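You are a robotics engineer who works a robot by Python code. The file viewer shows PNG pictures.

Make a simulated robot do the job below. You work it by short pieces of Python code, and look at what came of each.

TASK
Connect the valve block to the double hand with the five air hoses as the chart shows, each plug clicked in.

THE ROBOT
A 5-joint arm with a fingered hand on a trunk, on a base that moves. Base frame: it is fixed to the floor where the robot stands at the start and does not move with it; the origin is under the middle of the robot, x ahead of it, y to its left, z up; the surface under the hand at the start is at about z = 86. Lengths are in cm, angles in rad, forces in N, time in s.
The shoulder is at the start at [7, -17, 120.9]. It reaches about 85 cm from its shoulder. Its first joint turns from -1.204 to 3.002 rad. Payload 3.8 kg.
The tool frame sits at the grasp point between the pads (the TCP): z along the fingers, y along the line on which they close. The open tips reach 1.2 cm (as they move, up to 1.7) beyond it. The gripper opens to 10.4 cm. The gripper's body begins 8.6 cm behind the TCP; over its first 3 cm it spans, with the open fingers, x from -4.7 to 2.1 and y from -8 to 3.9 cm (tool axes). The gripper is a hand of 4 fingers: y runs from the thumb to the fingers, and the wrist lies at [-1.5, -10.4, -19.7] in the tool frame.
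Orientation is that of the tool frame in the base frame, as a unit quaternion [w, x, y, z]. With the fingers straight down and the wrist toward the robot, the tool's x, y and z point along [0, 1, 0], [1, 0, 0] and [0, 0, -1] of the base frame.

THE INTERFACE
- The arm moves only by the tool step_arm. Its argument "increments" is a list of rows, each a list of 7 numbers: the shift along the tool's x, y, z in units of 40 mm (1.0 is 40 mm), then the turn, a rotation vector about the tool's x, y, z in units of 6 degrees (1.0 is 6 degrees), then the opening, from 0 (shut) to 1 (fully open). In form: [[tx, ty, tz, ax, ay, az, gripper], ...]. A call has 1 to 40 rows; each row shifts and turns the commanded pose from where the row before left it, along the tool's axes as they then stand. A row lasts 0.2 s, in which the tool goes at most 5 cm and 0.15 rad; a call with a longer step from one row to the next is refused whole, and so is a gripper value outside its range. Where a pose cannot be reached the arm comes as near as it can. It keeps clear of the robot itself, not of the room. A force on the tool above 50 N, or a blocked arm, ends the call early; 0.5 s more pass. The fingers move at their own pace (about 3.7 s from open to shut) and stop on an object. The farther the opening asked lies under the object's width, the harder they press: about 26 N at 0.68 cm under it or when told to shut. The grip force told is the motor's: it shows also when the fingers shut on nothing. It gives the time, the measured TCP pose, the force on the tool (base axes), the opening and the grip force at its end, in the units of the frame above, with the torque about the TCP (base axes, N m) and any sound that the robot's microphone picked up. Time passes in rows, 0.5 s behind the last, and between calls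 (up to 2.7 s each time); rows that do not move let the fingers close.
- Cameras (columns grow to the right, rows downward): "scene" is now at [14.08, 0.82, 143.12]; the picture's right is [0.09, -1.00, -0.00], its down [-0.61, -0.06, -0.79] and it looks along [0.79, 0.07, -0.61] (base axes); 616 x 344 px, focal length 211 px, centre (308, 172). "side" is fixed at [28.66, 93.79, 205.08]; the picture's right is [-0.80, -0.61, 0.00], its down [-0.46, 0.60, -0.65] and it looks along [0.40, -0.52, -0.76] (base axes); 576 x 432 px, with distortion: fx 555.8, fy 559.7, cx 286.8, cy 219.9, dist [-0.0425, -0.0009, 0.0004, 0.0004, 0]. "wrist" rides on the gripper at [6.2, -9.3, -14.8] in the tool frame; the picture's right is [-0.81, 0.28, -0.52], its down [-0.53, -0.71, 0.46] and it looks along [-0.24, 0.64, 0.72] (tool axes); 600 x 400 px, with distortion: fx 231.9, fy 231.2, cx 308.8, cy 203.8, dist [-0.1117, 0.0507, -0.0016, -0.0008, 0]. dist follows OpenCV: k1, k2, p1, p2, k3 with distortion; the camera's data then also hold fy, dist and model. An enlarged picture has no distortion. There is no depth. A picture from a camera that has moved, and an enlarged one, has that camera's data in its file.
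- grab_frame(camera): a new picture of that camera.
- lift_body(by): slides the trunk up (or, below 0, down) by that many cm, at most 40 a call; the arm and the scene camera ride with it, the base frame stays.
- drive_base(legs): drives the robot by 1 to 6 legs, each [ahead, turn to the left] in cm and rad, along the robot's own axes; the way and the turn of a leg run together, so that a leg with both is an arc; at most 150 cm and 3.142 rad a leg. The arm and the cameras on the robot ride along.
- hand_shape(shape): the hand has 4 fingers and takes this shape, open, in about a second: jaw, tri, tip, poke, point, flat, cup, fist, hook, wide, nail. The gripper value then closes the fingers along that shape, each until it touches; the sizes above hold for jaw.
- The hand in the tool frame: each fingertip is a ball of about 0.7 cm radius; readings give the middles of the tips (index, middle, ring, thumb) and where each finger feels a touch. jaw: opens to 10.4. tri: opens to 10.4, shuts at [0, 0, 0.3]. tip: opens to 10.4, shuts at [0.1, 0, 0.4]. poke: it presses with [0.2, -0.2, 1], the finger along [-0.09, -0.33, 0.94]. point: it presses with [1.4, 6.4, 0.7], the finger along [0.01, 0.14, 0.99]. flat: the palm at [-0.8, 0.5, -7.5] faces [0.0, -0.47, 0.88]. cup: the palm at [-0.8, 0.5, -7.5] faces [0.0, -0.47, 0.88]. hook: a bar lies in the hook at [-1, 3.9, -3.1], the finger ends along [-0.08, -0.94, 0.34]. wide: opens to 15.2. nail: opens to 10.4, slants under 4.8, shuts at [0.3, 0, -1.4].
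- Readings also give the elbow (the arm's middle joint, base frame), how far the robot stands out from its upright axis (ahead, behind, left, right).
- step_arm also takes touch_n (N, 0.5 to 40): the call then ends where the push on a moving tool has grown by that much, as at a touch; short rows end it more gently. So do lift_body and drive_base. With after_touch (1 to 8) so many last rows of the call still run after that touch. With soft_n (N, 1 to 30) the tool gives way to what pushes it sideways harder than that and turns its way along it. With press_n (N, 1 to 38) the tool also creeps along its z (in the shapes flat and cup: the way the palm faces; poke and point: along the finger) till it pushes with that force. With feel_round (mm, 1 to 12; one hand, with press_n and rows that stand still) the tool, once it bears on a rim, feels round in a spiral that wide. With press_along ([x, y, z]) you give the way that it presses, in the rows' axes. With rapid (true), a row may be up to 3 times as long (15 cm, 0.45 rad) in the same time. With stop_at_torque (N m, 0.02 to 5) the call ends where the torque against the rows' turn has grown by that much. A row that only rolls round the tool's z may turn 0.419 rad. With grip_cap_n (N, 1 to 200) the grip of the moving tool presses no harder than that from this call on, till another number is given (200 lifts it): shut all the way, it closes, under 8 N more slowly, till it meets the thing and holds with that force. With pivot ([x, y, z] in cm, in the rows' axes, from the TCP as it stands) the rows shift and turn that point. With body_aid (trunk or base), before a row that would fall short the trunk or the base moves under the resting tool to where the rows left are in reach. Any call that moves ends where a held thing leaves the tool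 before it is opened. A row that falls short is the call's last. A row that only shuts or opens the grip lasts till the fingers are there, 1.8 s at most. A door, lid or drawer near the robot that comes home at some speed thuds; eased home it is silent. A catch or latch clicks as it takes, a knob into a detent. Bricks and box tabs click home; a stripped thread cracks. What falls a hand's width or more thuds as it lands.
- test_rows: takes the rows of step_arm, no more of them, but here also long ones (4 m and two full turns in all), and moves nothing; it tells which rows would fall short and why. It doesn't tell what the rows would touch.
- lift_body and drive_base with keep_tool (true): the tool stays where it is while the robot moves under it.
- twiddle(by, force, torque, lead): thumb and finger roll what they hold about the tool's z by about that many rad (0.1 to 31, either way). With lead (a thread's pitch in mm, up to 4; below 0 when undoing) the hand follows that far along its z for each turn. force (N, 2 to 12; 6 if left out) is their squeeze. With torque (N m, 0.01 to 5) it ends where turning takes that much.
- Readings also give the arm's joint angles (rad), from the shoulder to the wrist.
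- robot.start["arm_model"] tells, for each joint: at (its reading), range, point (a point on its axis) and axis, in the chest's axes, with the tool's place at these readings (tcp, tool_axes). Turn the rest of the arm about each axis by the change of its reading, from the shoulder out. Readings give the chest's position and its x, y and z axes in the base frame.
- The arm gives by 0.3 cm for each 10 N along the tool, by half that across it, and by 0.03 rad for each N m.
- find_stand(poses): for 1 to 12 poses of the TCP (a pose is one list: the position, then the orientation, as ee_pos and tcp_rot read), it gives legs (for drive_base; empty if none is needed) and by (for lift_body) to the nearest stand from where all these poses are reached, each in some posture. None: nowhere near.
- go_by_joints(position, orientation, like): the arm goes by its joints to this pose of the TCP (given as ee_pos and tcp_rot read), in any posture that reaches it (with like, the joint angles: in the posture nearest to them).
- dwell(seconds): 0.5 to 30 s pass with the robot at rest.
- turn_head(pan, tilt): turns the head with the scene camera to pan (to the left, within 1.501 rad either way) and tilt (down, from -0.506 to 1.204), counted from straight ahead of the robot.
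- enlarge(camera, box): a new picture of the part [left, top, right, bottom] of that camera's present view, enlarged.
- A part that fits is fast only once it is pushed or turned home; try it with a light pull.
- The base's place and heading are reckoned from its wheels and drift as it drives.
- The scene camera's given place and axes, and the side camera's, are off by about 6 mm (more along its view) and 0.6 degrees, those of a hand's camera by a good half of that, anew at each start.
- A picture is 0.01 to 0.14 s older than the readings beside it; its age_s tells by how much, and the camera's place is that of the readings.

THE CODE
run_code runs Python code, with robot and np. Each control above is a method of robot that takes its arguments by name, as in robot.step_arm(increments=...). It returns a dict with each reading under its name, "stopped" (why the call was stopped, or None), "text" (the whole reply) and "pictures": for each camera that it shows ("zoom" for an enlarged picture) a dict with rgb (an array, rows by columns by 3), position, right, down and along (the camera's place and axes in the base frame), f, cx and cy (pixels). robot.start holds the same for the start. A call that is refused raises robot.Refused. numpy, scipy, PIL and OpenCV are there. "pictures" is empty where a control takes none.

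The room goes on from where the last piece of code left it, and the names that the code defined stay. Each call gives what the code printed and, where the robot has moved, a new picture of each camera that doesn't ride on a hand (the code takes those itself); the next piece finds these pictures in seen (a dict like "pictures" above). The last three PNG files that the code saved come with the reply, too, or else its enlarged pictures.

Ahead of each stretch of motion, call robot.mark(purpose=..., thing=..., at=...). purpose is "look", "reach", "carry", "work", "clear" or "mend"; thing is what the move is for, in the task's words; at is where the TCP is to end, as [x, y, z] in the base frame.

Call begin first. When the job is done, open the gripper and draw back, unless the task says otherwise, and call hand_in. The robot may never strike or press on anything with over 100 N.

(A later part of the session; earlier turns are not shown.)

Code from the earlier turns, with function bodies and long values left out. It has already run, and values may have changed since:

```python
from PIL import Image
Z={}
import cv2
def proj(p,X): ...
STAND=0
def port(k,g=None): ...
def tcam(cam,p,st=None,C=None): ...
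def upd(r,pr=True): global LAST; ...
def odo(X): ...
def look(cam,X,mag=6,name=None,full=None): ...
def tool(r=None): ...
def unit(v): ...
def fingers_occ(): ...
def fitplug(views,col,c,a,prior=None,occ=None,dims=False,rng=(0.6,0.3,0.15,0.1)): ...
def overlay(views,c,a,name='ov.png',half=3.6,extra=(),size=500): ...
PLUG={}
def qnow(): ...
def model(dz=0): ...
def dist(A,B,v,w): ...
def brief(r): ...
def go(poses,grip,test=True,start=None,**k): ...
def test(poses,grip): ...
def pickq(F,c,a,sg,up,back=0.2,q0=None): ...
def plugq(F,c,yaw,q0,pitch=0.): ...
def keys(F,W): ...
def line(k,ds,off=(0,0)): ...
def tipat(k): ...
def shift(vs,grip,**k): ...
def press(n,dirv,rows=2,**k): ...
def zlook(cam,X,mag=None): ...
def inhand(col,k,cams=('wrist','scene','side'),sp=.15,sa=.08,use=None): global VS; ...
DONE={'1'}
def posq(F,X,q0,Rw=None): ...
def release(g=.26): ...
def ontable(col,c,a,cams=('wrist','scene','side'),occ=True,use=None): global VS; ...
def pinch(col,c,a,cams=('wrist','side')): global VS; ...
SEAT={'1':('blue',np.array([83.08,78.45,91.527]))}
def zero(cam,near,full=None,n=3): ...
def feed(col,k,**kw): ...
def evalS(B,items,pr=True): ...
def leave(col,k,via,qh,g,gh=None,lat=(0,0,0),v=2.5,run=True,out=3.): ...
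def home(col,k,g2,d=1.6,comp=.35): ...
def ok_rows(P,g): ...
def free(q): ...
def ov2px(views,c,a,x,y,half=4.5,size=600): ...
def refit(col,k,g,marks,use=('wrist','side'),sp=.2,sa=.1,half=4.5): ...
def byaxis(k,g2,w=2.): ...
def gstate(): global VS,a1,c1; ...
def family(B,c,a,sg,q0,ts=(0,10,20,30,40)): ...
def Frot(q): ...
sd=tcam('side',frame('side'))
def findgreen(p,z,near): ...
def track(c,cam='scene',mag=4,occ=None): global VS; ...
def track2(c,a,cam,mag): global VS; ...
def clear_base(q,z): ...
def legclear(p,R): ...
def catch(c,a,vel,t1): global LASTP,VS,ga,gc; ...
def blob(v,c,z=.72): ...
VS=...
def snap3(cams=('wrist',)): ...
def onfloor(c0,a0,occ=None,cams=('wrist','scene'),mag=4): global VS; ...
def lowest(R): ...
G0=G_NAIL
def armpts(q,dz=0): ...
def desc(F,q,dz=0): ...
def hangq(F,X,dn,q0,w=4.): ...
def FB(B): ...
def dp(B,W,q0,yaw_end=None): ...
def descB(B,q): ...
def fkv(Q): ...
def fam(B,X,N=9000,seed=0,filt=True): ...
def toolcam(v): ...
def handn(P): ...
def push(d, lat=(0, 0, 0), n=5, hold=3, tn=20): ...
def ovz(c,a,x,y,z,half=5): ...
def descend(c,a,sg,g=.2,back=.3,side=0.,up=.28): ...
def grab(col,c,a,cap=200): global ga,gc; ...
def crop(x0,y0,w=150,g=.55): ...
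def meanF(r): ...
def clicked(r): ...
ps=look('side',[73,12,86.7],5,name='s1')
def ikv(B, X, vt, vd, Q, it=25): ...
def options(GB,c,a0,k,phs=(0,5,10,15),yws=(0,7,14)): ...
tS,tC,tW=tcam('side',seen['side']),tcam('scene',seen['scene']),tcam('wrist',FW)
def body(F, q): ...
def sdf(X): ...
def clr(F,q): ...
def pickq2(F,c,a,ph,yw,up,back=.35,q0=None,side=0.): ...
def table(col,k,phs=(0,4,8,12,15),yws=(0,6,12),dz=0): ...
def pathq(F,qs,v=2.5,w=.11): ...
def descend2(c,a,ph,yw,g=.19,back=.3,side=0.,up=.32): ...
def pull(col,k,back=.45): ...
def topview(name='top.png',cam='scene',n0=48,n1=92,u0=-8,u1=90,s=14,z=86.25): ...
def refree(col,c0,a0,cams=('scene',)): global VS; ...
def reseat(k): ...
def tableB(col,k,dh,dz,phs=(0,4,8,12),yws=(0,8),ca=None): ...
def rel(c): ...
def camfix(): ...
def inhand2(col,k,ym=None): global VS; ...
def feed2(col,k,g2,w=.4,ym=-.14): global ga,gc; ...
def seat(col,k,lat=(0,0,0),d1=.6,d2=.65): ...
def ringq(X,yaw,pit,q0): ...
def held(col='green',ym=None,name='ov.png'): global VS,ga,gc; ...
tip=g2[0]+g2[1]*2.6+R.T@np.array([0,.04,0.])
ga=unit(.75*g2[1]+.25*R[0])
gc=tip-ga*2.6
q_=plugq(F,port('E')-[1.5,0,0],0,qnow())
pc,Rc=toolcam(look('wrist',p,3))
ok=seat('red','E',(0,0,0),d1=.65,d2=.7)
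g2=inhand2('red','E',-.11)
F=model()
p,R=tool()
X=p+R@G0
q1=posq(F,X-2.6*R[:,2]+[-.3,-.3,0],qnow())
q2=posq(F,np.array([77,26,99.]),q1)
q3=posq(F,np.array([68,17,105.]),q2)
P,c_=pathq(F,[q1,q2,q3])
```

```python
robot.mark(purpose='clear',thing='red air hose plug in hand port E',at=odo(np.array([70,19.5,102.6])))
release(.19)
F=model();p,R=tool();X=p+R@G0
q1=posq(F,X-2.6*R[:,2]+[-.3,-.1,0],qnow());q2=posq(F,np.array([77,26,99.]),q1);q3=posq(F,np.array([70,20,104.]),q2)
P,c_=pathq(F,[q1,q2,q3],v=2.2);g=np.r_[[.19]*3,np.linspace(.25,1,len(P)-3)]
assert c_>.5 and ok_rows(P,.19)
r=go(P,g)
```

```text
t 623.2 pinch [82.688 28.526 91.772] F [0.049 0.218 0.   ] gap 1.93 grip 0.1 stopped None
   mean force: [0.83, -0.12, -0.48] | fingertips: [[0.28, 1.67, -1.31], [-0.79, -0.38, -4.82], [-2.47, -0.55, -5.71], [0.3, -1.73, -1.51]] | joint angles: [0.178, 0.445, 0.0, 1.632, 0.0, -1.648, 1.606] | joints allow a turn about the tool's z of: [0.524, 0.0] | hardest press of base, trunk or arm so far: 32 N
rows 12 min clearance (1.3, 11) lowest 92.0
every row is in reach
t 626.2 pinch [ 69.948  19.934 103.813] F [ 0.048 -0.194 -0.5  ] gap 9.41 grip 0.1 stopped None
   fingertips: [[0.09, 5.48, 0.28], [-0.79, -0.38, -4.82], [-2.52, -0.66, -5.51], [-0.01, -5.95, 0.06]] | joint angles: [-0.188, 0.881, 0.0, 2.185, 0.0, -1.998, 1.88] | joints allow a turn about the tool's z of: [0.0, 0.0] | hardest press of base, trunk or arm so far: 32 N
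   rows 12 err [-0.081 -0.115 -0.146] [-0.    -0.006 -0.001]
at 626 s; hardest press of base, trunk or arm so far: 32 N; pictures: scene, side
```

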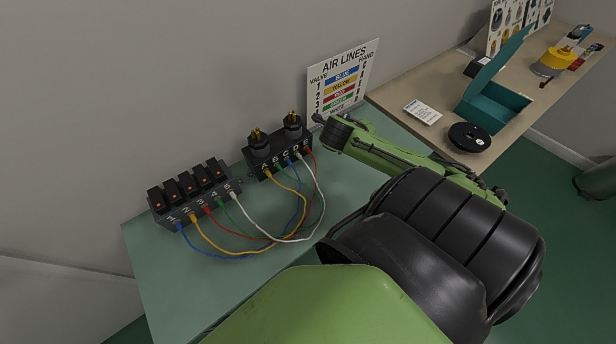

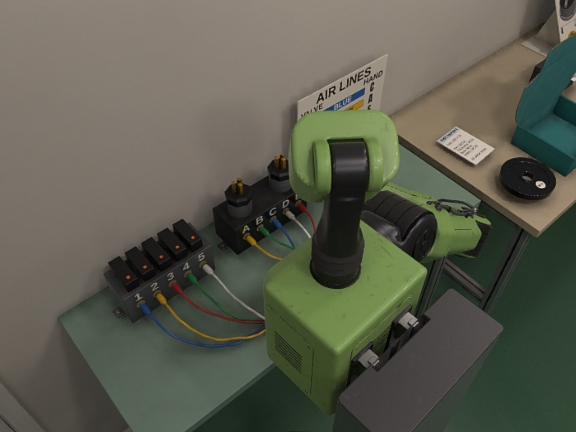

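```python
for k in '12345ABCDE':
    try: print(k,end=' ');reseat(k)
    except Exception as e: print('err',repr(e))
def enl(cam,box,w=900):
    im=np.asarray(robot.enlarge(camera=cam,box=box)['pictures']['zoom']['rgb']).astype('uint8')
    im=cv2.resize(im,(w,int(w*im.shape[0]/im.shape[1])),interpolation=cv2.INTER_CUBIC);return (255*(im/255.)**.75).astype('uint8')
a=enl('side',[115,235,235,325]);b=enl('side',[220,180,324,258]);h=min(len(a),len(b));Image.fromarray(np.hstack([a[:h],b[:h]])).save('f1.png')
a=enl('scene',[160,170,256,242]);b=enl('scene',[248,128,328,188]);h=min(len(a),len(b));Image.fromarray(np.hstack([a[:h],b[:h]])).save('f2.png')
a=enl('scene',[280,35,410,132]);b=enl('scene',[140,120,350,277]);h=min(len(a),len(b));Image.fromarray(np.hstack([a[:h],b[:h]])).save('f3.png')
```

```text
1 blue c [83.183 78.37  91.388] a [0.999 0.054 0.011] r,L 0.726 2.330 [('scene', 39, 0.013), ('side', 39, 0.023)]
seated 1 tip-port [ 1.009  0.021 -0.102]
2 yellow c [83.08  73.935 91.443] a [1.    0.025 0.001] r,L 0.784 2.330 [('scene', 39, 0.008), ('side', 39, 0.01)]
seated 2 tip-port [ 0.91   0.003 -0.072]
3 red c [83.152 69.403 91.413] a [0.999 0.033 0.005] r,L 0.726 2.330 [('scene', 39, 0.02), ('side', 39, 0.018)]
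seated 3 tip-port [ 0.98  -0.012 -0.091]
4 green c [83.18  64.945 91.459] a [1.    0.012 0.003] r,L 0.726 2.330 [('scene', 39, 0.014), ('side', 39, 0.016)]
seated 4 tip-port [ 1.009 -0.031 -0.051]
5 white c [82.942 60.391 91.46 ] a [1.    0.03  0.004] r,L 0.727 2.330 [('scene', 39, 0.026), ('side', 39, 0.026)]
seated 5 tip-port [ 0.771 -0.038 -0.05 ]
A yellow c [83.135 46.44  91.474] a [ 1.     0.004 -0.006] r,L 0.819 2.330 [('scene', 39, 0.014), ('side', 39, 0.019)]
seated A tip-port [ 0.965 -0.051 -0.064]
B green c [83.151 41.889 91.481] a [1.    0.029 0.009] r,L 0.727 2.330 [('scene', 39, 0.03), ('side', 39, 0.019)]
seated B tip-port [ 0.98  -0.036 -0.014]
C blue c [83.158 37.617 91.47 ] a [ 0.997 -0.072 -0.012] r,L 0.782 2.330 [('scene', 39, 0.016), ('side', 39, 0.016)]
seated C tip-port [ 0.98  -0.095 -0.083]
D white c [83.141 33.027 91.473] a [ 1.    -0.025 -0.007] r,L 0.761 2.330 [('scene', 39, 0.015), ('side', 39, 0.018)]
seated D tip-port [ 0.97  -0.057 -0.065]
E red c [83.039 28.632 91.475] a [ 0.989 -0.115 -0.093] r,L 0.773 2.330 [('scene', 39, 0.02), ('side', 39, 0.02)]
seated E tip-port [ 0.838 -0.207 -0.309]
at 637 s; hardest press of base, trunk or arm so far: 32 N; pictures: f1.png, f2.png, f3.png
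```

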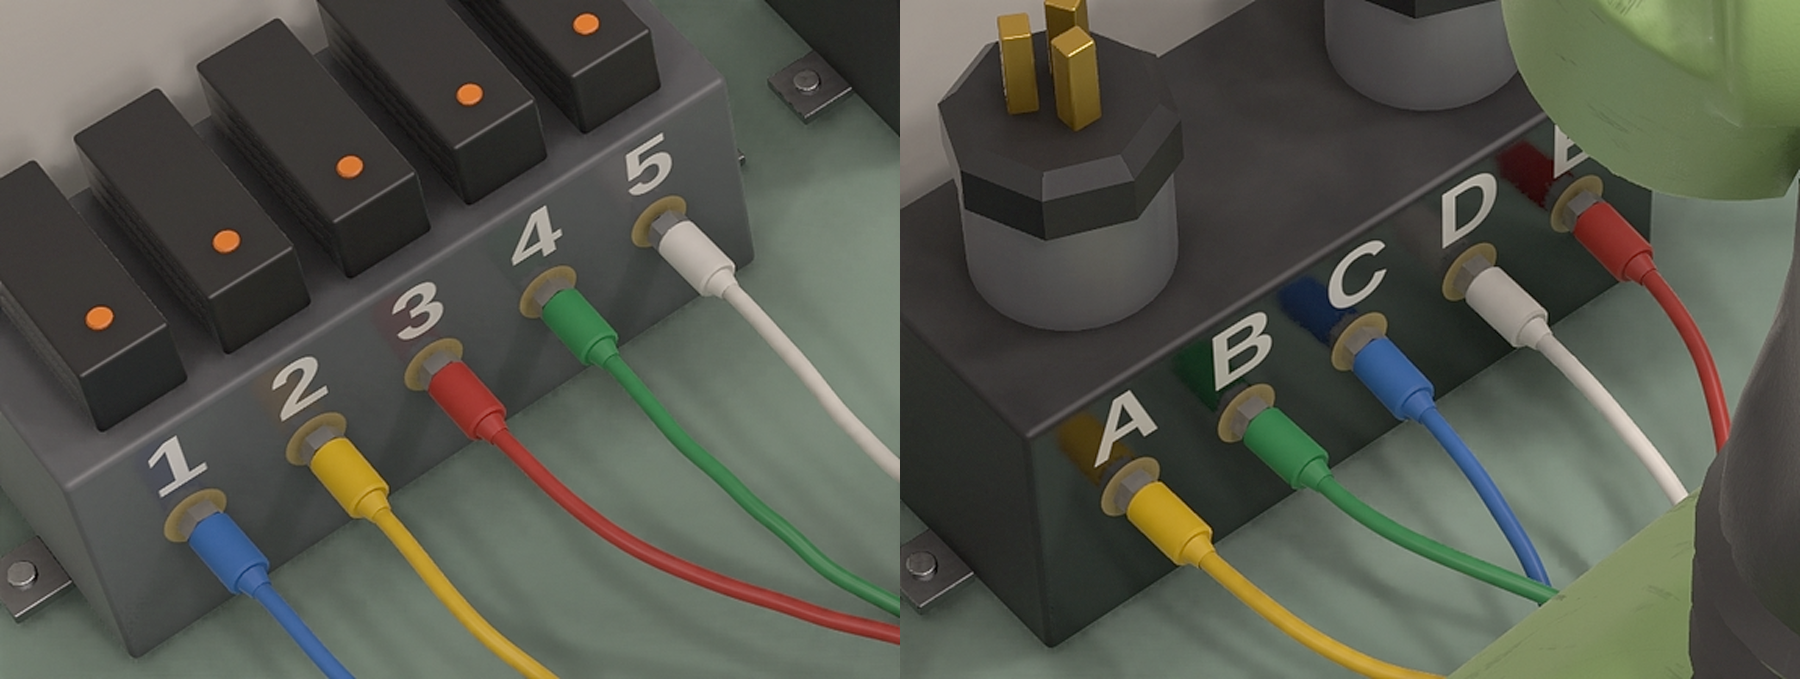

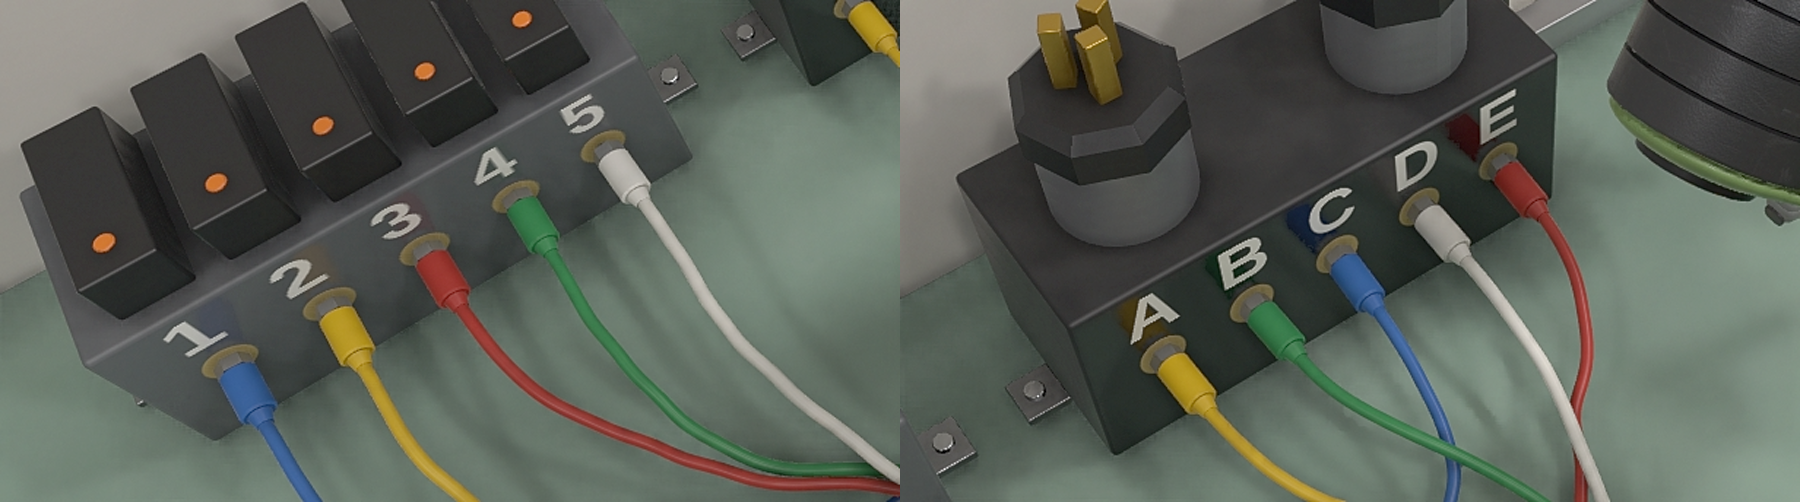

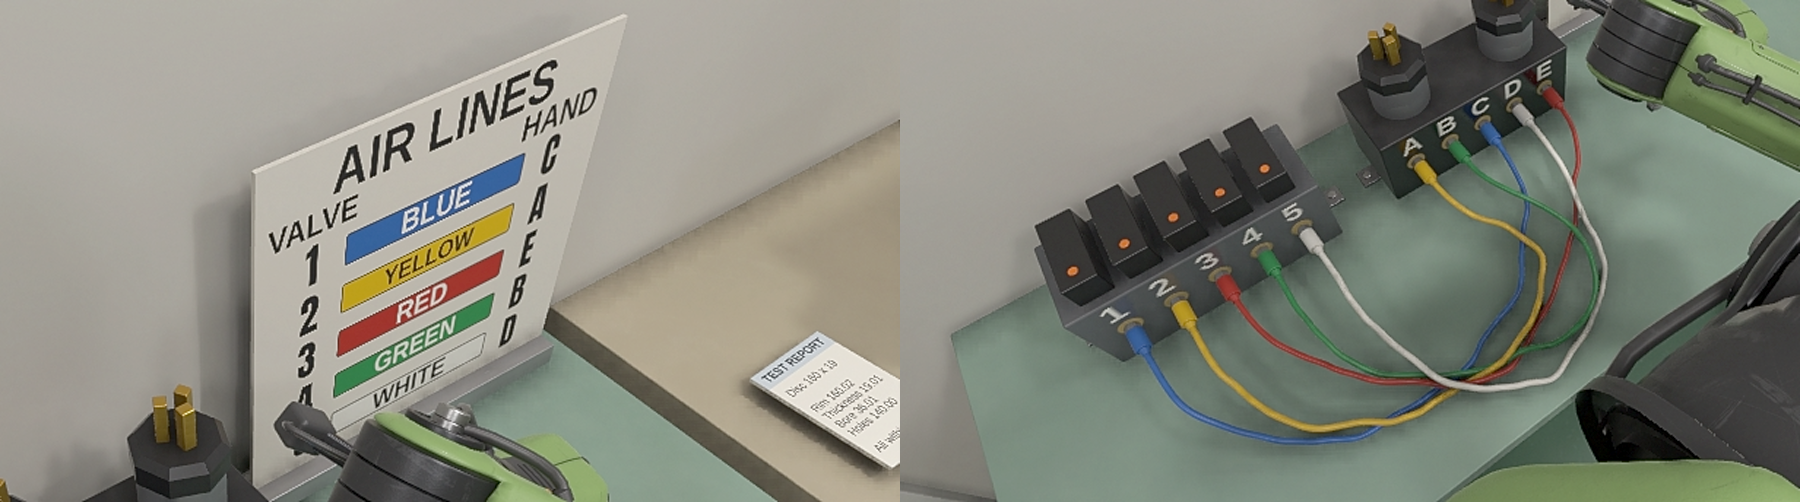

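```python
rows=[]
for cam in ('side','scene','wrist'):
    row=[]
    for k in '345CDE':
        X=np.array([83.14,port(k)[1],port(k)[2]-.04])
        try:
            v=look(cam,X,6);row.append(overlay([v],X,np.array([1.,0,0]),name=None,half=2.8,size=330,extra=[port(k)]))
        except Exception as e: print(cam,k,repr(e)[:80]);row.append(np.zeros((330,330,3),'uint8'))
    rows.append(np.hstack(row))
Image.fromarray(np.vstack(rows)).save('f1.png')
```

```text
at 642 s; hardest press of base, trunk or arm so far: 32 N; pictures: f1.png
```

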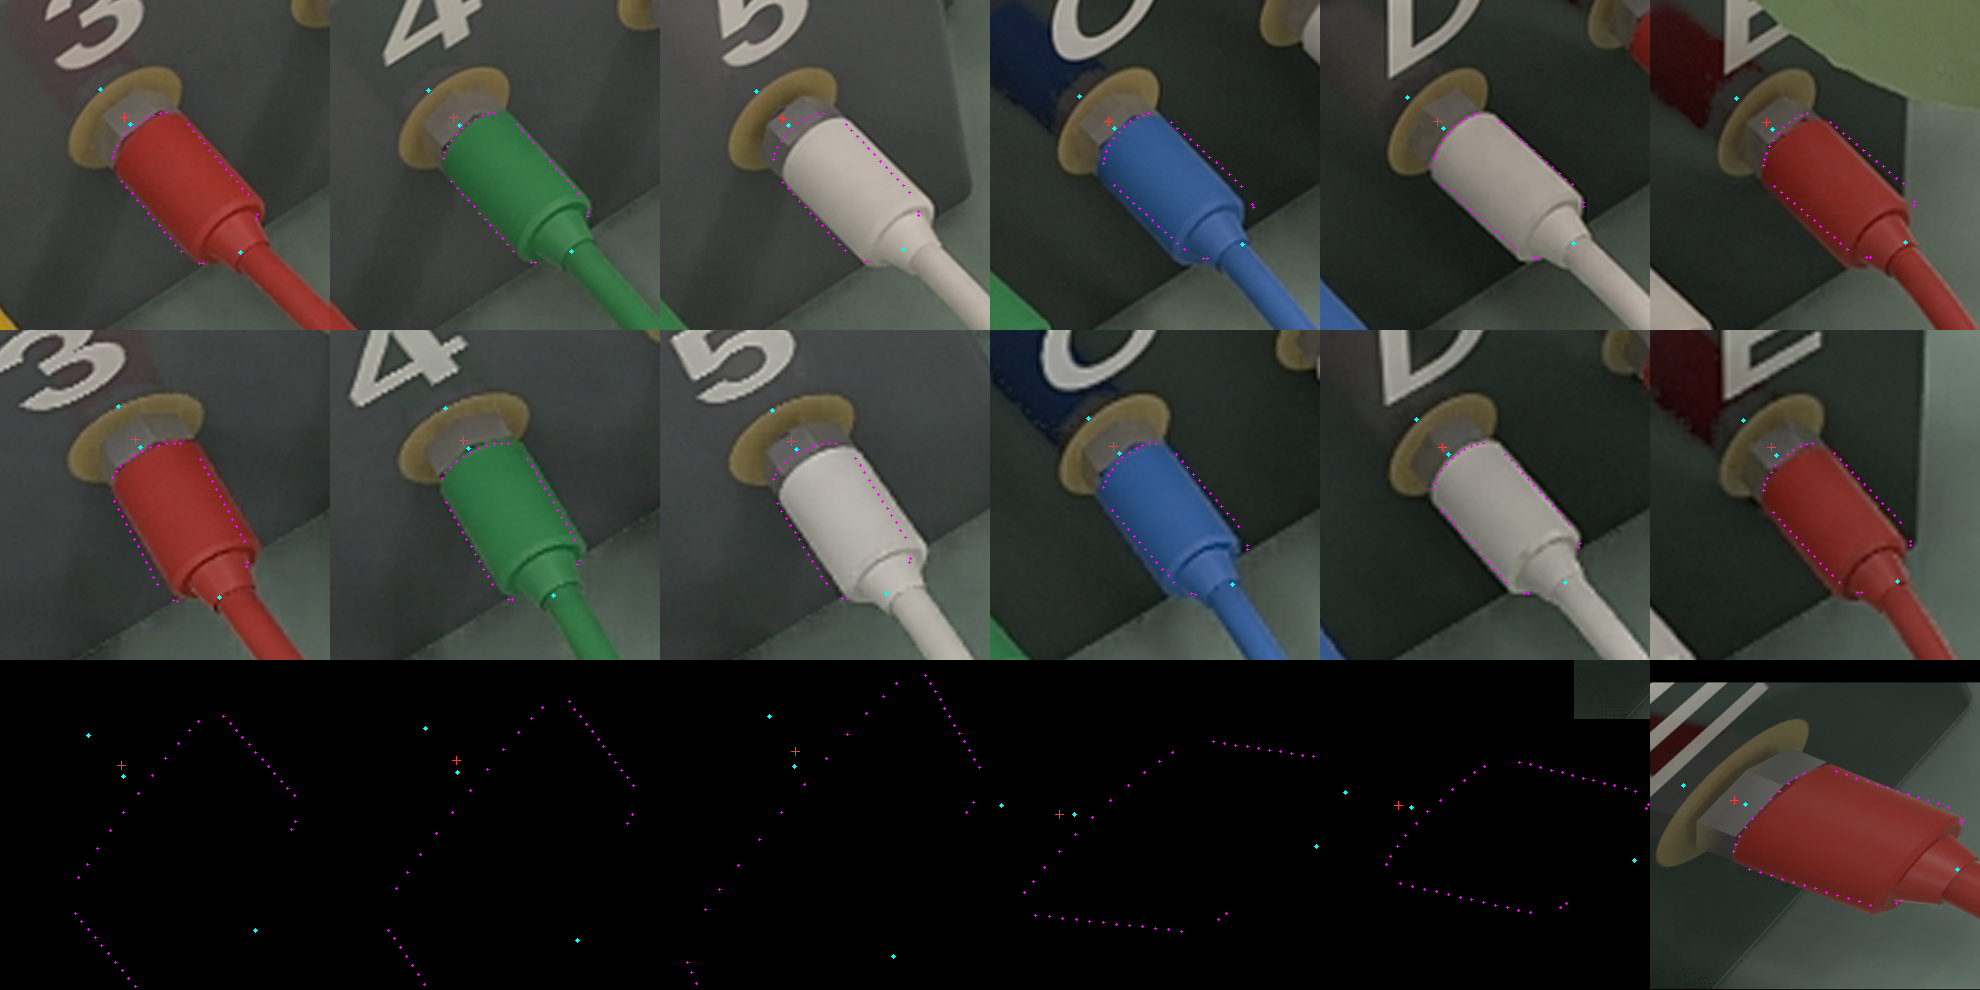

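```python
import os,glob
fs=sorted(glob.glob('*.png'));print(len(fs),fs[:30],fs[-30:])
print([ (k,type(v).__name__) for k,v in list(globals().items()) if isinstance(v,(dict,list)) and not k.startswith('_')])
```

```text
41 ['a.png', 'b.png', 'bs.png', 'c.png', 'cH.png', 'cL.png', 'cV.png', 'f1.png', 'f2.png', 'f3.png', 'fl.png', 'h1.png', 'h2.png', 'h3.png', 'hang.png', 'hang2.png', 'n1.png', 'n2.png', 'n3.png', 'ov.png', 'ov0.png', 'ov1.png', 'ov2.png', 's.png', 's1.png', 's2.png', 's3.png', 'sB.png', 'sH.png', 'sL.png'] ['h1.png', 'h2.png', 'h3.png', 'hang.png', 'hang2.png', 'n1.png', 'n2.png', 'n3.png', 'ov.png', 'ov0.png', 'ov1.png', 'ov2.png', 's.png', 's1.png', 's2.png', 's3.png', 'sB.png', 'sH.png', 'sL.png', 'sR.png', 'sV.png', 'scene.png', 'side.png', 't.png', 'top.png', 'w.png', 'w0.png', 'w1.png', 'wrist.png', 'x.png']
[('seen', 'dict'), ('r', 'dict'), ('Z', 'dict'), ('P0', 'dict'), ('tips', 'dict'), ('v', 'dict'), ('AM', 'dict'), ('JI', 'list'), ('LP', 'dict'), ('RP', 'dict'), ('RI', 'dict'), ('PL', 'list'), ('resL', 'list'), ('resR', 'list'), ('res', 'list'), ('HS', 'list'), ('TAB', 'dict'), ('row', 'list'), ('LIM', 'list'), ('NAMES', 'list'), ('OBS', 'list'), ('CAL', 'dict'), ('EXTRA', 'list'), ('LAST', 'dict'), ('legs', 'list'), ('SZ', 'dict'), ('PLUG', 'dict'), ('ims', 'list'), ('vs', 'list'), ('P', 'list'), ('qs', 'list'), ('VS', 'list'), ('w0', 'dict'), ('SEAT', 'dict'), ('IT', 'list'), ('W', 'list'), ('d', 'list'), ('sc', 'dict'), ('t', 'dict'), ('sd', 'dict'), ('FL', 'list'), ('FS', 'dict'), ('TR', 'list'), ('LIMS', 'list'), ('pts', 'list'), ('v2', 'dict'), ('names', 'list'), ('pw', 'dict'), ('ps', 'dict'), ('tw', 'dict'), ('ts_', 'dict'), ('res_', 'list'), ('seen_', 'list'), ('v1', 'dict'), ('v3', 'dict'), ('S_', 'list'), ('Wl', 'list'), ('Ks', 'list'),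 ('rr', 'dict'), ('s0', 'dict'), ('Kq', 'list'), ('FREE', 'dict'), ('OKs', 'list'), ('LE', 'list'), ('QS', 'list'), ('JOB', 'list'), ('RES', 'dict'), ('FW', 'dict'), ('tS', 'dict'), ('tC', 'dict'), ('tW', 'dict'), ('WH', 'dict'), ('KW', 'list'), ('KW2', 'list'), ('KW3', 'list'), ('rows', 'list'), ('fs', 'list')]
at 642 s; hardest press of base, trunk or arm so far: 32 N; pictures: none, as the robot has not moved
```

```python
found=[];ids=set()
def walk(o,name,dep=0):
    if dep>3 or id(o) in ids: return
    if isinstance(o,dict):
        ids.add(id(o))
        if 'rgb' in o: found.append((name,o));return
        for k,v_ in list(o.items()): walk(v_,f'{name}[{k!r}]',dep+1)
    elif isinstance(o,(list,tuple)) and len(o)<200:
        for i,v_ in enumerate(o): walk(v_,f'{name}[{i}]',dep+1)
for nm in ['Z','P0','LP','RP','RI','vs','w0','IT','W','d','sc','sd','FL','FS','TR','v1','v2','v3','pw','ps','seen_','S_','rr','s0','FW','tS','tC','tW','WH','RES','OBS','EXTRA']: walk(globals()[nm],nm)
for n_,o in found: print(n_,o.get('cam'),o.get('st'),round(float(o['f'])),np.round(o['position'],1))
import time
for f_ in sorted(fs,key=os.path.getmtime): print(f_,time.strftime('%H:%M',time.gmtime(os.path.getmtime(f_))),Image.open(f_).size)
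print(STAND,SEAT,PLUG)
```

```text
Z['sL'] None None 2489 [ 28.7  93.8 205.1]
Z['sR'] None None 2839 [ 28.7  93.8 205.1]
Z['cL'] None None 1253 [ 14.1   0.8 143.1]
Z['cV'] None None 1253 [ 14.1   0.8 143.1]
Z['cH'] None None 1253 [ 14.1   0.8 143.1]
Z['sV'] None None 3306 [ 28.7  93.8 205.1]
Z['sH'] None None 3334 [ 28.7  93.8 205.1]
Z['sB'] None None 3312 [ 28.7  93.8 205.1]
Z['h1'] side 1 3275 [ 28.7  93.8 205.1]
Z['h2'] scene 1 835 [ 44.1  46.3 162.2]
Z['h3'] None None 996 [ 14.1   0.8 143.1]
Z['b'] None None 1934 [ 28.7  93.8 205.1]
Z['c'] None None 2026 [ 28.7  93.8 205.1]
Z['bs'] None None 2127 [ 28.7  93.8 205.1]
Z['fl'] None None 375 [ 14.1   0.8 143.1]
Z['w0'] None None 1256 [ 48.7  -8.6 115.5]
Z['w1'] wrist 12 472 [ 82.4  39.2 116.6]
Z['s1'] side 12 3798 [ 28.7  93.8 205.1]
Z['s2'] scene 10 1251 [ 37.7  39.4 159.1]
Z['hang'] None None 1253 [ 38.8  45.6 162.2]
Z['hang2'] None None 1806 [ 28.7  93.8 205.1]
Z['f1'] scene 6 523 [28.5 41.4 83.3]
Z['f2'] None None 1870 [ 28.7  93.8 205.1]
Z['n1'] wrist 7 1105 [ 52.8  56.2 113.7]
Z['n2'] side 7 4362 [ 28.7  93.8 205.1]
Z['n3'] scene 7 1652 [ 35.8  50.4 159.8]
Z['s3'] side 10 5386 [ 28.7  93.8 205.1]
vs[0] wrist 1 541 [ 71.3  45.9 103.4]
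vs[1] scene 1 1232 [ 44.1  46.4 162.2]
vs[2] side 1 3289 [ 28.7  93.8 205.1]
w0 None None 232 [ 48.7  -8.6 115.5]
sc None None 211 [ 25.5  55.4 161.4]
sd None None 556 [  7.6  97.9 204.9]
FS None None 211 [28.5 41.4 83.3]
pw None None 232 [ 80.3  44.5 102.9]
ps side 10 2750 [ 28.7  93.8 205.1]
s0['pictures']['scene'] None None 211 [ 14.1   0.8 143.1]
s0['pictures']['side'] None None 556 [ 28.7  93.8 205.1]
FW None None 232 [ 78.8  14.9 126.6]
tS None None 556 [  7.7  97.9 204.8]
tC None None 211 [ 42.7  59.9 157.9]
tW None None 232 [ 73.1  32.6 126.6]
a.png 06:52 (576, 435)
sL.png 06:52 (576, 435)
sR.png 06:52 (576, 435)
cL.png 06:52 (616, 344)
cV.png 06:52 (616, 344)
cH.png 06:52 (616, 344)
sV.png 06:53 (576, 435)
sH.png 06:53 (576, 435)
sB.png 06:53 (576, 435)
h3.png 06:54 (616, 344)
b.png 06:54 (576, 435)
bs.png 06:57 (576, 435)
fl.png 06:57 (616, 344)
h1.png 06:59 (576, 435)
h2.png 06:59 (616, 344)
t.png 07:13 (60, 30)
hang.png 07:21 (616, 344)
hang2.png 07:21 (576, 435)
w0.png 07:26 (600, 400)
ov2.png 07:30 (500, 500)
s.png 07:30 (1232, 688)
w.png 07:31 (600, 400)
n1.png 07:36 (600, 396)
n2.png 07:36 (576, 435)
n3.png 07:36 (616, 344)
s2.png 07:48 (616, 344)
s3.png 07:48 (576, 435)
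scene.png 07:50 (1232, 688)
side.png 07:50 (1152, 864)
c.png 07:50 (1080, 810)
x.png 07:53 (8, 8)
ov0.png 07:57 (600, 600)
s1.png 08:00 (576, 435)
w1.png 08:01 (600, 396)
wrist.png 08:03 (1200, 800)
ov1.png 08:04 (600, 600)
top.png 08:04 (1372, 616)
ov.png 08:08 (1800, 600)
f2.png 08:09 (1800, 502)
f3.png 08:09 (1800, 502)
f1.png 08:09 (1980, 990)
13 {'1': ('blue', array([83.183, 78.37 , 91.388])), '2': ('yellow', array([83.08 , 73.935, 91.443])), '3': ('red', array([83.152, 69.403, 91.413])), '4': ('green', array([83.18 , 64.945, 91.459])), '5': ('white', array([82.942, 60.391, 91.46 ])), 'A': ('yellow', array([83.135, 46.44 , 91.474])), 'B': ('green', array([83.151, 41.889, 91.481])), 'C': ('blue', array([83.158, 37.617, 91.47 ])), 'D': ('white', array([83.141, 33.027, 91.473])), 'E': ('red', array([83.039, 28.632, 91.475]))} {'blue': (array([73.359, 74.165, 86.77 ]), array([ 0.003,  1.   , -0.001])), 'yellow': (array([75.694, 53.462, 86.8  ]), array([0.02, 1.  , 0.  ])), 'red': (array([67.708, 60.166, 86.696]), array([-0.143,  0.99 , -0.   ])), 'green': (array([58.902, 64.702, 86.753]), array([-0.002,  1.   , -0.001])), 'white': (array([64.979, 56.673, 86.703]), array([-0.082,  0.997, -0.002]))}
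at 642 s; hardest press of base, trunk or arm so far: 32 N; pictures: none, as the robot has not moved
```

```python
cand=[('n2',Z['n2']),('s3',Z['s3']),('ps',ps),('s1',Z['s1']),('s2',Z['s2']),('n3',Z['n3'])]
row1=[];row2=[]
for nm,v in cand:
    t=tcam(v['cam'],v,v['st']);print(nm,proj(t,port('5')),np.shape(v['rgb']))
    for k,row in (('4',row1),('5',row2)):
        X=np.array([83.14,port(k)[1],port(k)[2]-.04]);row.append(overlay([v],X,np.array([1.,0,0]),name=None,half=2.8,size=300,extra=[port(k)]))
row3=[]
now=np.asarray(robot.grab_frame(camera='side')['pictures']['side']['rgb']).astype('uint8')
old=cv2.resize(np.asarray(Image.open('side.png').convert('RGB')),(576,432),interpolation=cv2.INTER_AREA)
for im in (old,np.asarray(sd['rgb']).astype('uint8'),np.asarray(tS['rgb']).astype('uint8'),now):
    row3.append(cv2.resize(im[255:295,180:220],(450,450),interpolation=cv2.INTER_CUBIC))
Image.fromarray(np.vstack([np.hstack(row1),np.hstack(row2),np.hstack(row3)])).save('f1.png')
```

```text
n2 [-292.158 -755.864] (435, 576, 3)
s3 [289.707 137.681] (435, 576, 3)
ps [-536.776  482.133] (435, 576, 3)
s1 [121.851  35.483] (435, 576, 3)
s2 [-437.318  280.505] (344, 616, 3)
n3 [ 858.702 -281.432] (344, 616, 3)
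at 644 s; hardest press of base, trunk or arm so far: 32 N; pictures: f1.png
```

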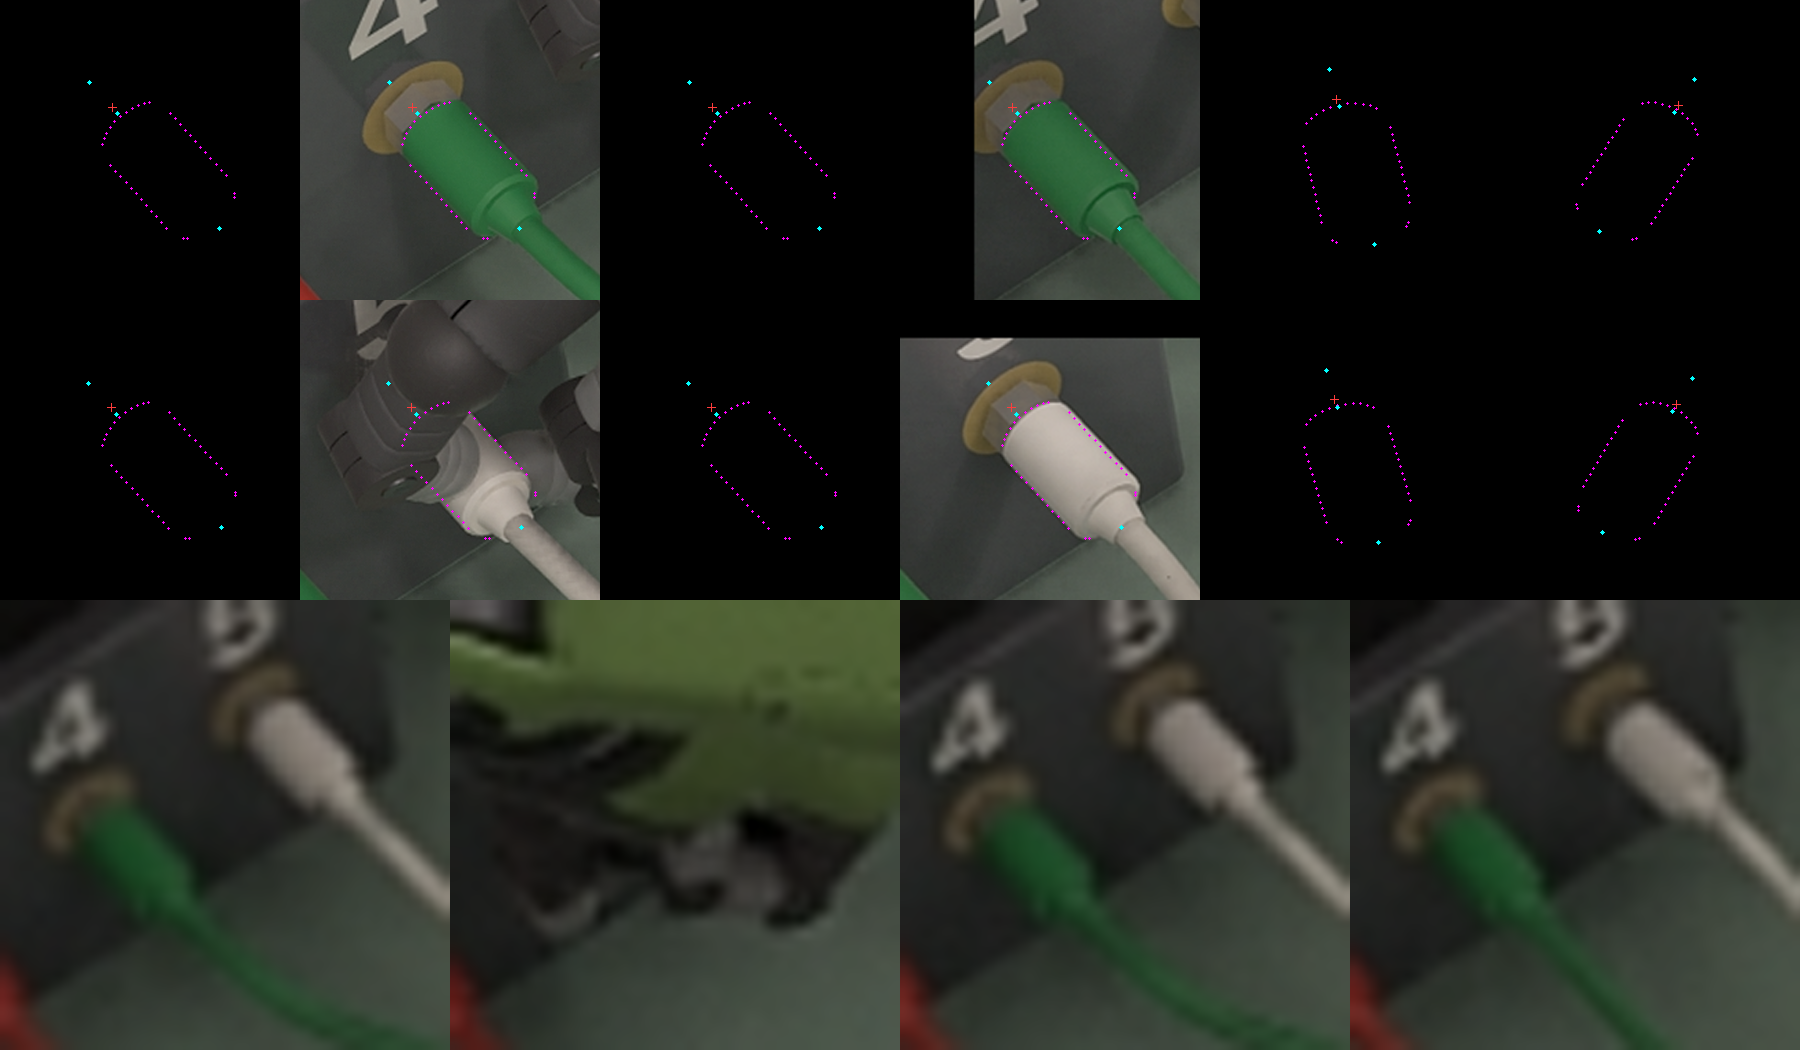

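```python
def crops(ks='45DE',cam='side',size=450):
    row=[]
    for k in ks:
        X=np.array([83.14,port(k)[1],port(k)[2]-.04]);v=look(cam,X,9)
        row.append(overlay([v],X,np.array([1.,0,0]),name=None,half=2.6,size=size,extra=[port(k)]))
    return np.hstack(row)
a=crops()
for k in '5E': reseat(k)
upd(robot.dwell(seconds=30),False)
b=crops()
for k in '5E': reseat(k)
Image.fromarray(np.vstack([a,b])).save('f1.png')
v=look('wrist',port('E')-[1,0,0],6);Image.fromarray((255*(cv2.resize(np.asarray(v['rgb']).astype('uint8'),None,fx=2,fy=2,interpolation=cv2.INTER_CUBIC)/255.)**.7).astype('uint8')).save('f2.png')
```

```text
white c [82.942 60.392 91.465] a [1.    0.03  0.004] r,L 0.727 2.330 [('scene', 39, 0.027), ('side', 39, 0.027)]
seated 5 tip-port [ 0.771 -0.035 -0.042]
red c [83.034 28.633 91.471] a [ 0.996 -0.086 -0.029] r,L 0.771 2.330 [('scene', 39, 0.023), ('side', 39, 0.02)]
seated E tip-port [ 0.852 -0.125 -0.129]
white c [82.943 60.391 91.463] a [1.    0.028 0.004] r,L 0.727 2.330 [('scene', 39, 0.028), ('side', 39, 0.027)]
seated 5 tip-port [ 0.772 -0.043 -0.044]
red c [83.033 28.63  91.471] a [ 0.997 -0.08  -0.02 ] r,L 0.769 2.330 [('scene', 39, 0.027), ('side', 39, 0.02)]
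seated E tip-port [ 0.853 -0.113 -0.104]
at 682 s; hardest press of base, trunk or arm so far: 32 N; pictures: scene, side, f1.png, f2.png
```

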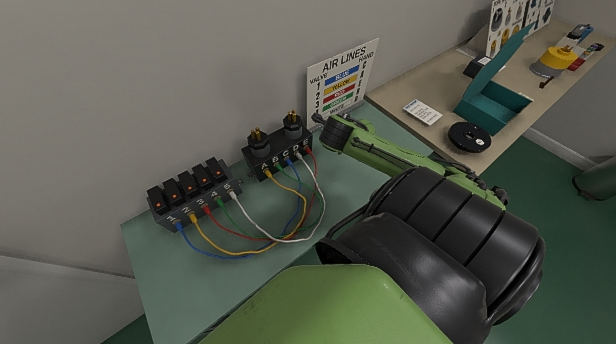

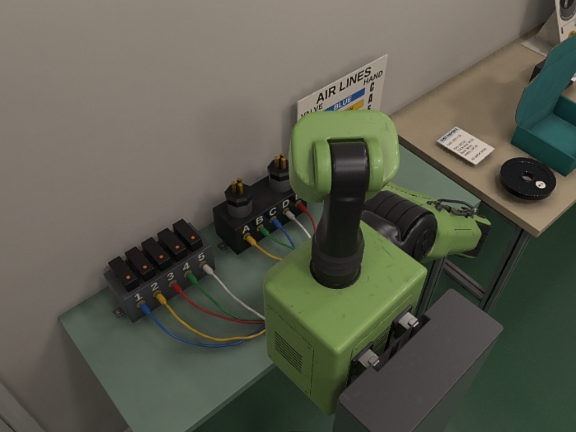

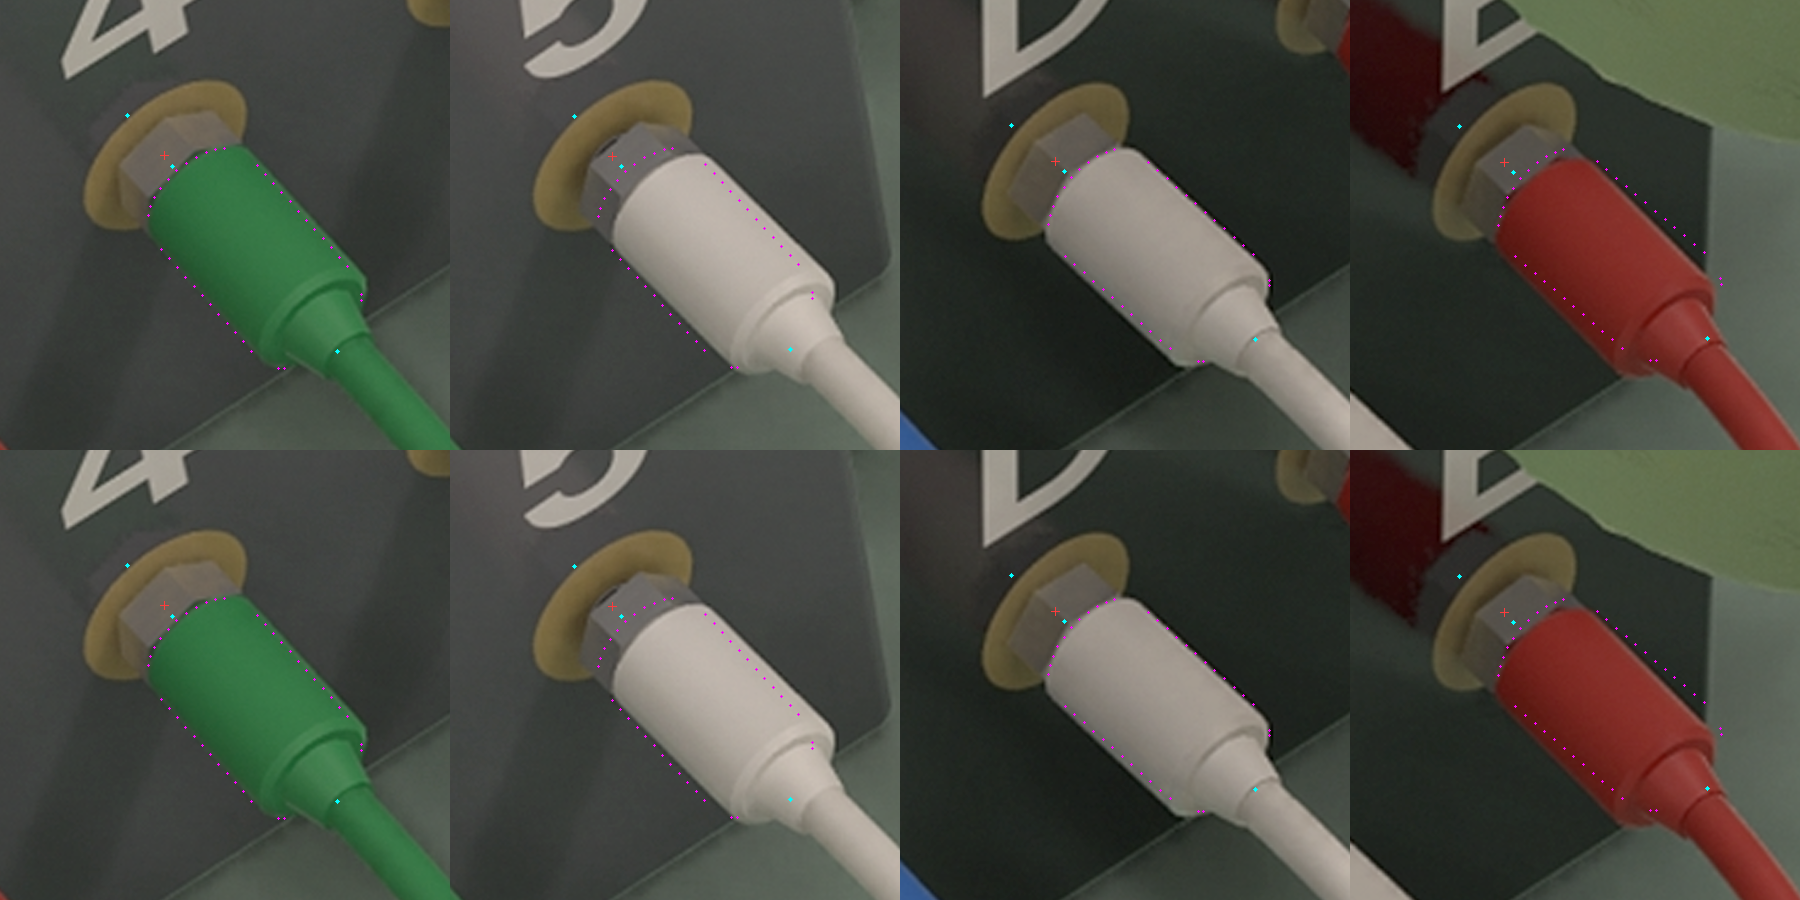

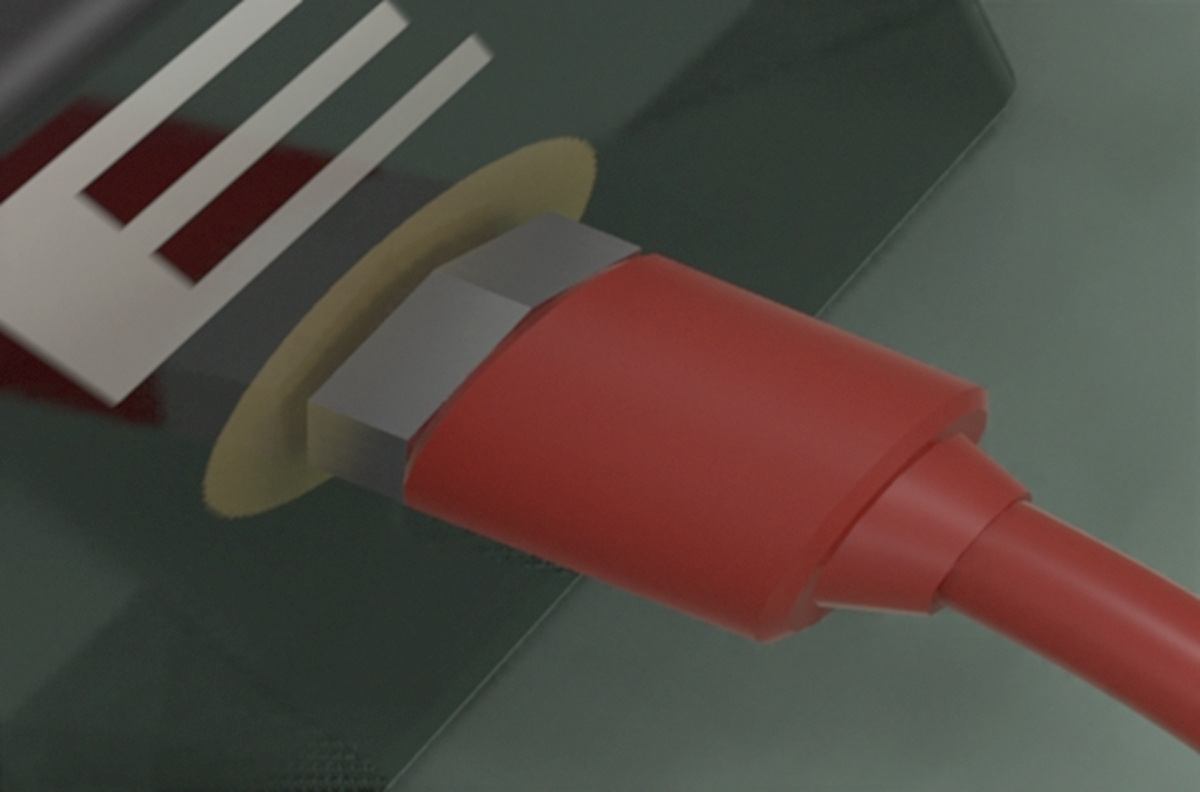

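```python
robot.mark(purpose='reach',thing='red air hose plug in hand port E, to press it fully home',at=odo(np.array([82.7,28.7,90.3])))
F=model();qE=np.array([0.178,0.445,1.632,-1.648,1.606]);p,R=F(qE);X=p+R@G0;print(X,R[0],R[:,0],p+R@[.58,-.1,-1.09])
gc=np.array([.62,-.05,-1.1]);ga=unit(np.array([.985,.03,.17]))
qE=plugq(F,np.array([83.04,28.6,91.48]),0,qE);p,R=F(qE);X=p+R@G0;print(qE,X,clr(F,qE))
q1=posq(F,X-2.4*R[:,2]+[-.2,0,0],qE);q2=posq(F,np.array([78,26.3,98.5]),q1)
P,c_=pathq(F,[q2,q1],v=1.5);g=np.maximum(.22,np.linspace(.85,-.1,len(P)))
assert c_>.8 and ok_rows(P,.22)
r=go(P,g)
v=look('wrist',SEAT['E'][1]+[0,0,1],3);c1,a1=fitplug([v],'red',SEAT['E'][1],[1,-.08,0],lambda c,a:[(c[2]-91.48)/.005,a[2]/.01],fingers_occ(),rng=(.3,.15,.1));overlay([v],c1,a1,half=5,size=800)
print(toolcam(v)[0]-tool()[0])
```

```text
[82.579 28.462 91.672] [0.985 0.049 0.168] [0.985 0.013 0.175] [83.012 28.591 91.402]
[ 0.184  0.443  1.63  -1.661  1.62 ] [82.567 28.529 91.745] (1.3, 11)
rows 15 min clearance (2.0, 11) lowest 93.7
every row is in reach
t 685.6 pinch [81.982 27.981 94.158] F [-0.121 -1.164  0.2  ] gap 2.25 grip 0.0 stopped None
   fingertips: [[0.33, 1.8, -1.43], [-0.8, -0.5, -4.72], [-2.52, -0.66, -5.51], [0.2, -1.8, -1.47]] | joint angles: [0.178, 0.471, 0.0, 1.712, 0.0, -1.745, 1.62] | joints allow a turn about the tool's z of: [0.524, 0.0] | hardest press of base, trunk or arm so far: 32 N
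   rows 15 err [ 0.023 -0.05   0.104] [-0.002 -0.001 -0.001]
red c [83.049 28.639 91.48 ] a [ 0.997 -0.073  0.   ] r,L 0.702 2.330 [('wrist', 34, 0.004)]
[-0.212  0.07  -0.039]
at 686 s; hardest press of base, trunk or arm so far: 32 N; pictures: scene, side, ov.png
```

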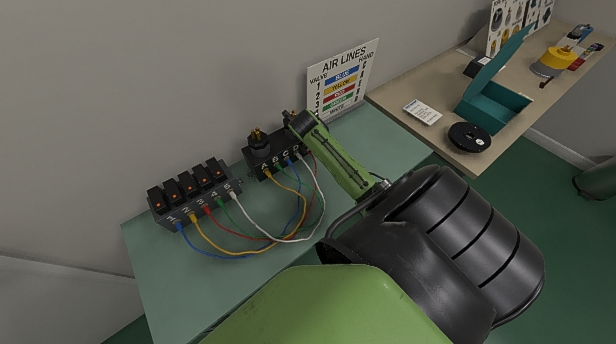

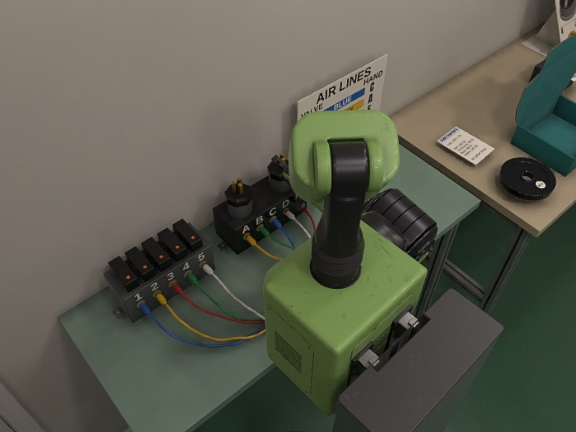

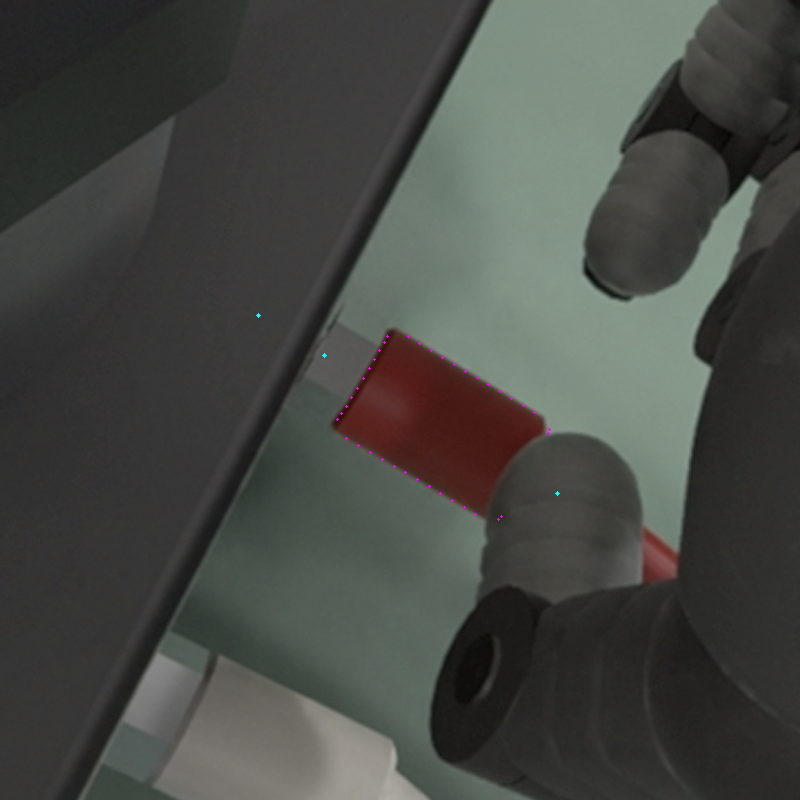

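```python
F=model();qE=plugq(F,np.array([83.12,28.58,91.46]),0,qnow());q0=qnow()
r=go([F(q0+(qE-q0)*w) for w in (.25,.5,.7,.87,1)],.22,touch_n=4)
assert not r['stopped']
r=upd(robot.step_arm(increments=[[0,0,0,0,0,0,0.]]*2),False);brief(r)
held('red',None)
pc,Rc=toolcam(VS[0]);print('c',pc+Rc@gc)
```

```text
t 687.2 pinch [82.538 28.592 91.86 ] F [-0.679 -0.994  1.   ] gap 2.25 grip 0.1 stopped None
   fingertips: [[0.33, 1.8, -1.43], [-0.8, -0.5, -4.72], [-2.52, -0.66, -5.51], [0.2, -1.8, -1.47]] | joint angles: [0.182, 0.442, 0.0, 1.634, 0.0, -1.665, 1.62] | joints allow a turn about the tool's z of: [0.349, 0.0] | hardest press of base, trunk or arm so far: 32 N
   rows 5 err [-0.108  0.085  0.136] [ 0.001 -0.     0.   ]
t 688.9 pinch [82.518 28.536 91.87 ] F [-1.019 -2.522  0.6  ] gap 0.89 grip 25.8 stopped None
   mean force: [-0.54, -1.04, 0.14] | fingertips: [[0.46, 1.19, -1.37], [-0.77, -0.4, -5.42], [-2.44, -0.63, -6.25], [0.29, -1.33, -1.49]] | touch: [[0.24, 0.68, -0.79], -, -, [-0.13, -0.83, -0.78]] | joint angles: [0.183, 0.442, 0.0, 1.634, 0.0, -1.667, 1.621] | joints allow a turn about the tool's z of: [0.349, 0.0] | hardest press of base, trunk or arm so far: 32 N
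held [ 0.767 -0.022 -0.949] [0.99  0.095 0.104] lean 6 ahead 0.44 out 0.44
c [83.07  28.768 91.447]
at 689 s; hardest press of base, trunk or arm so far: 32 N; pictures: scene, side, ov.png
```

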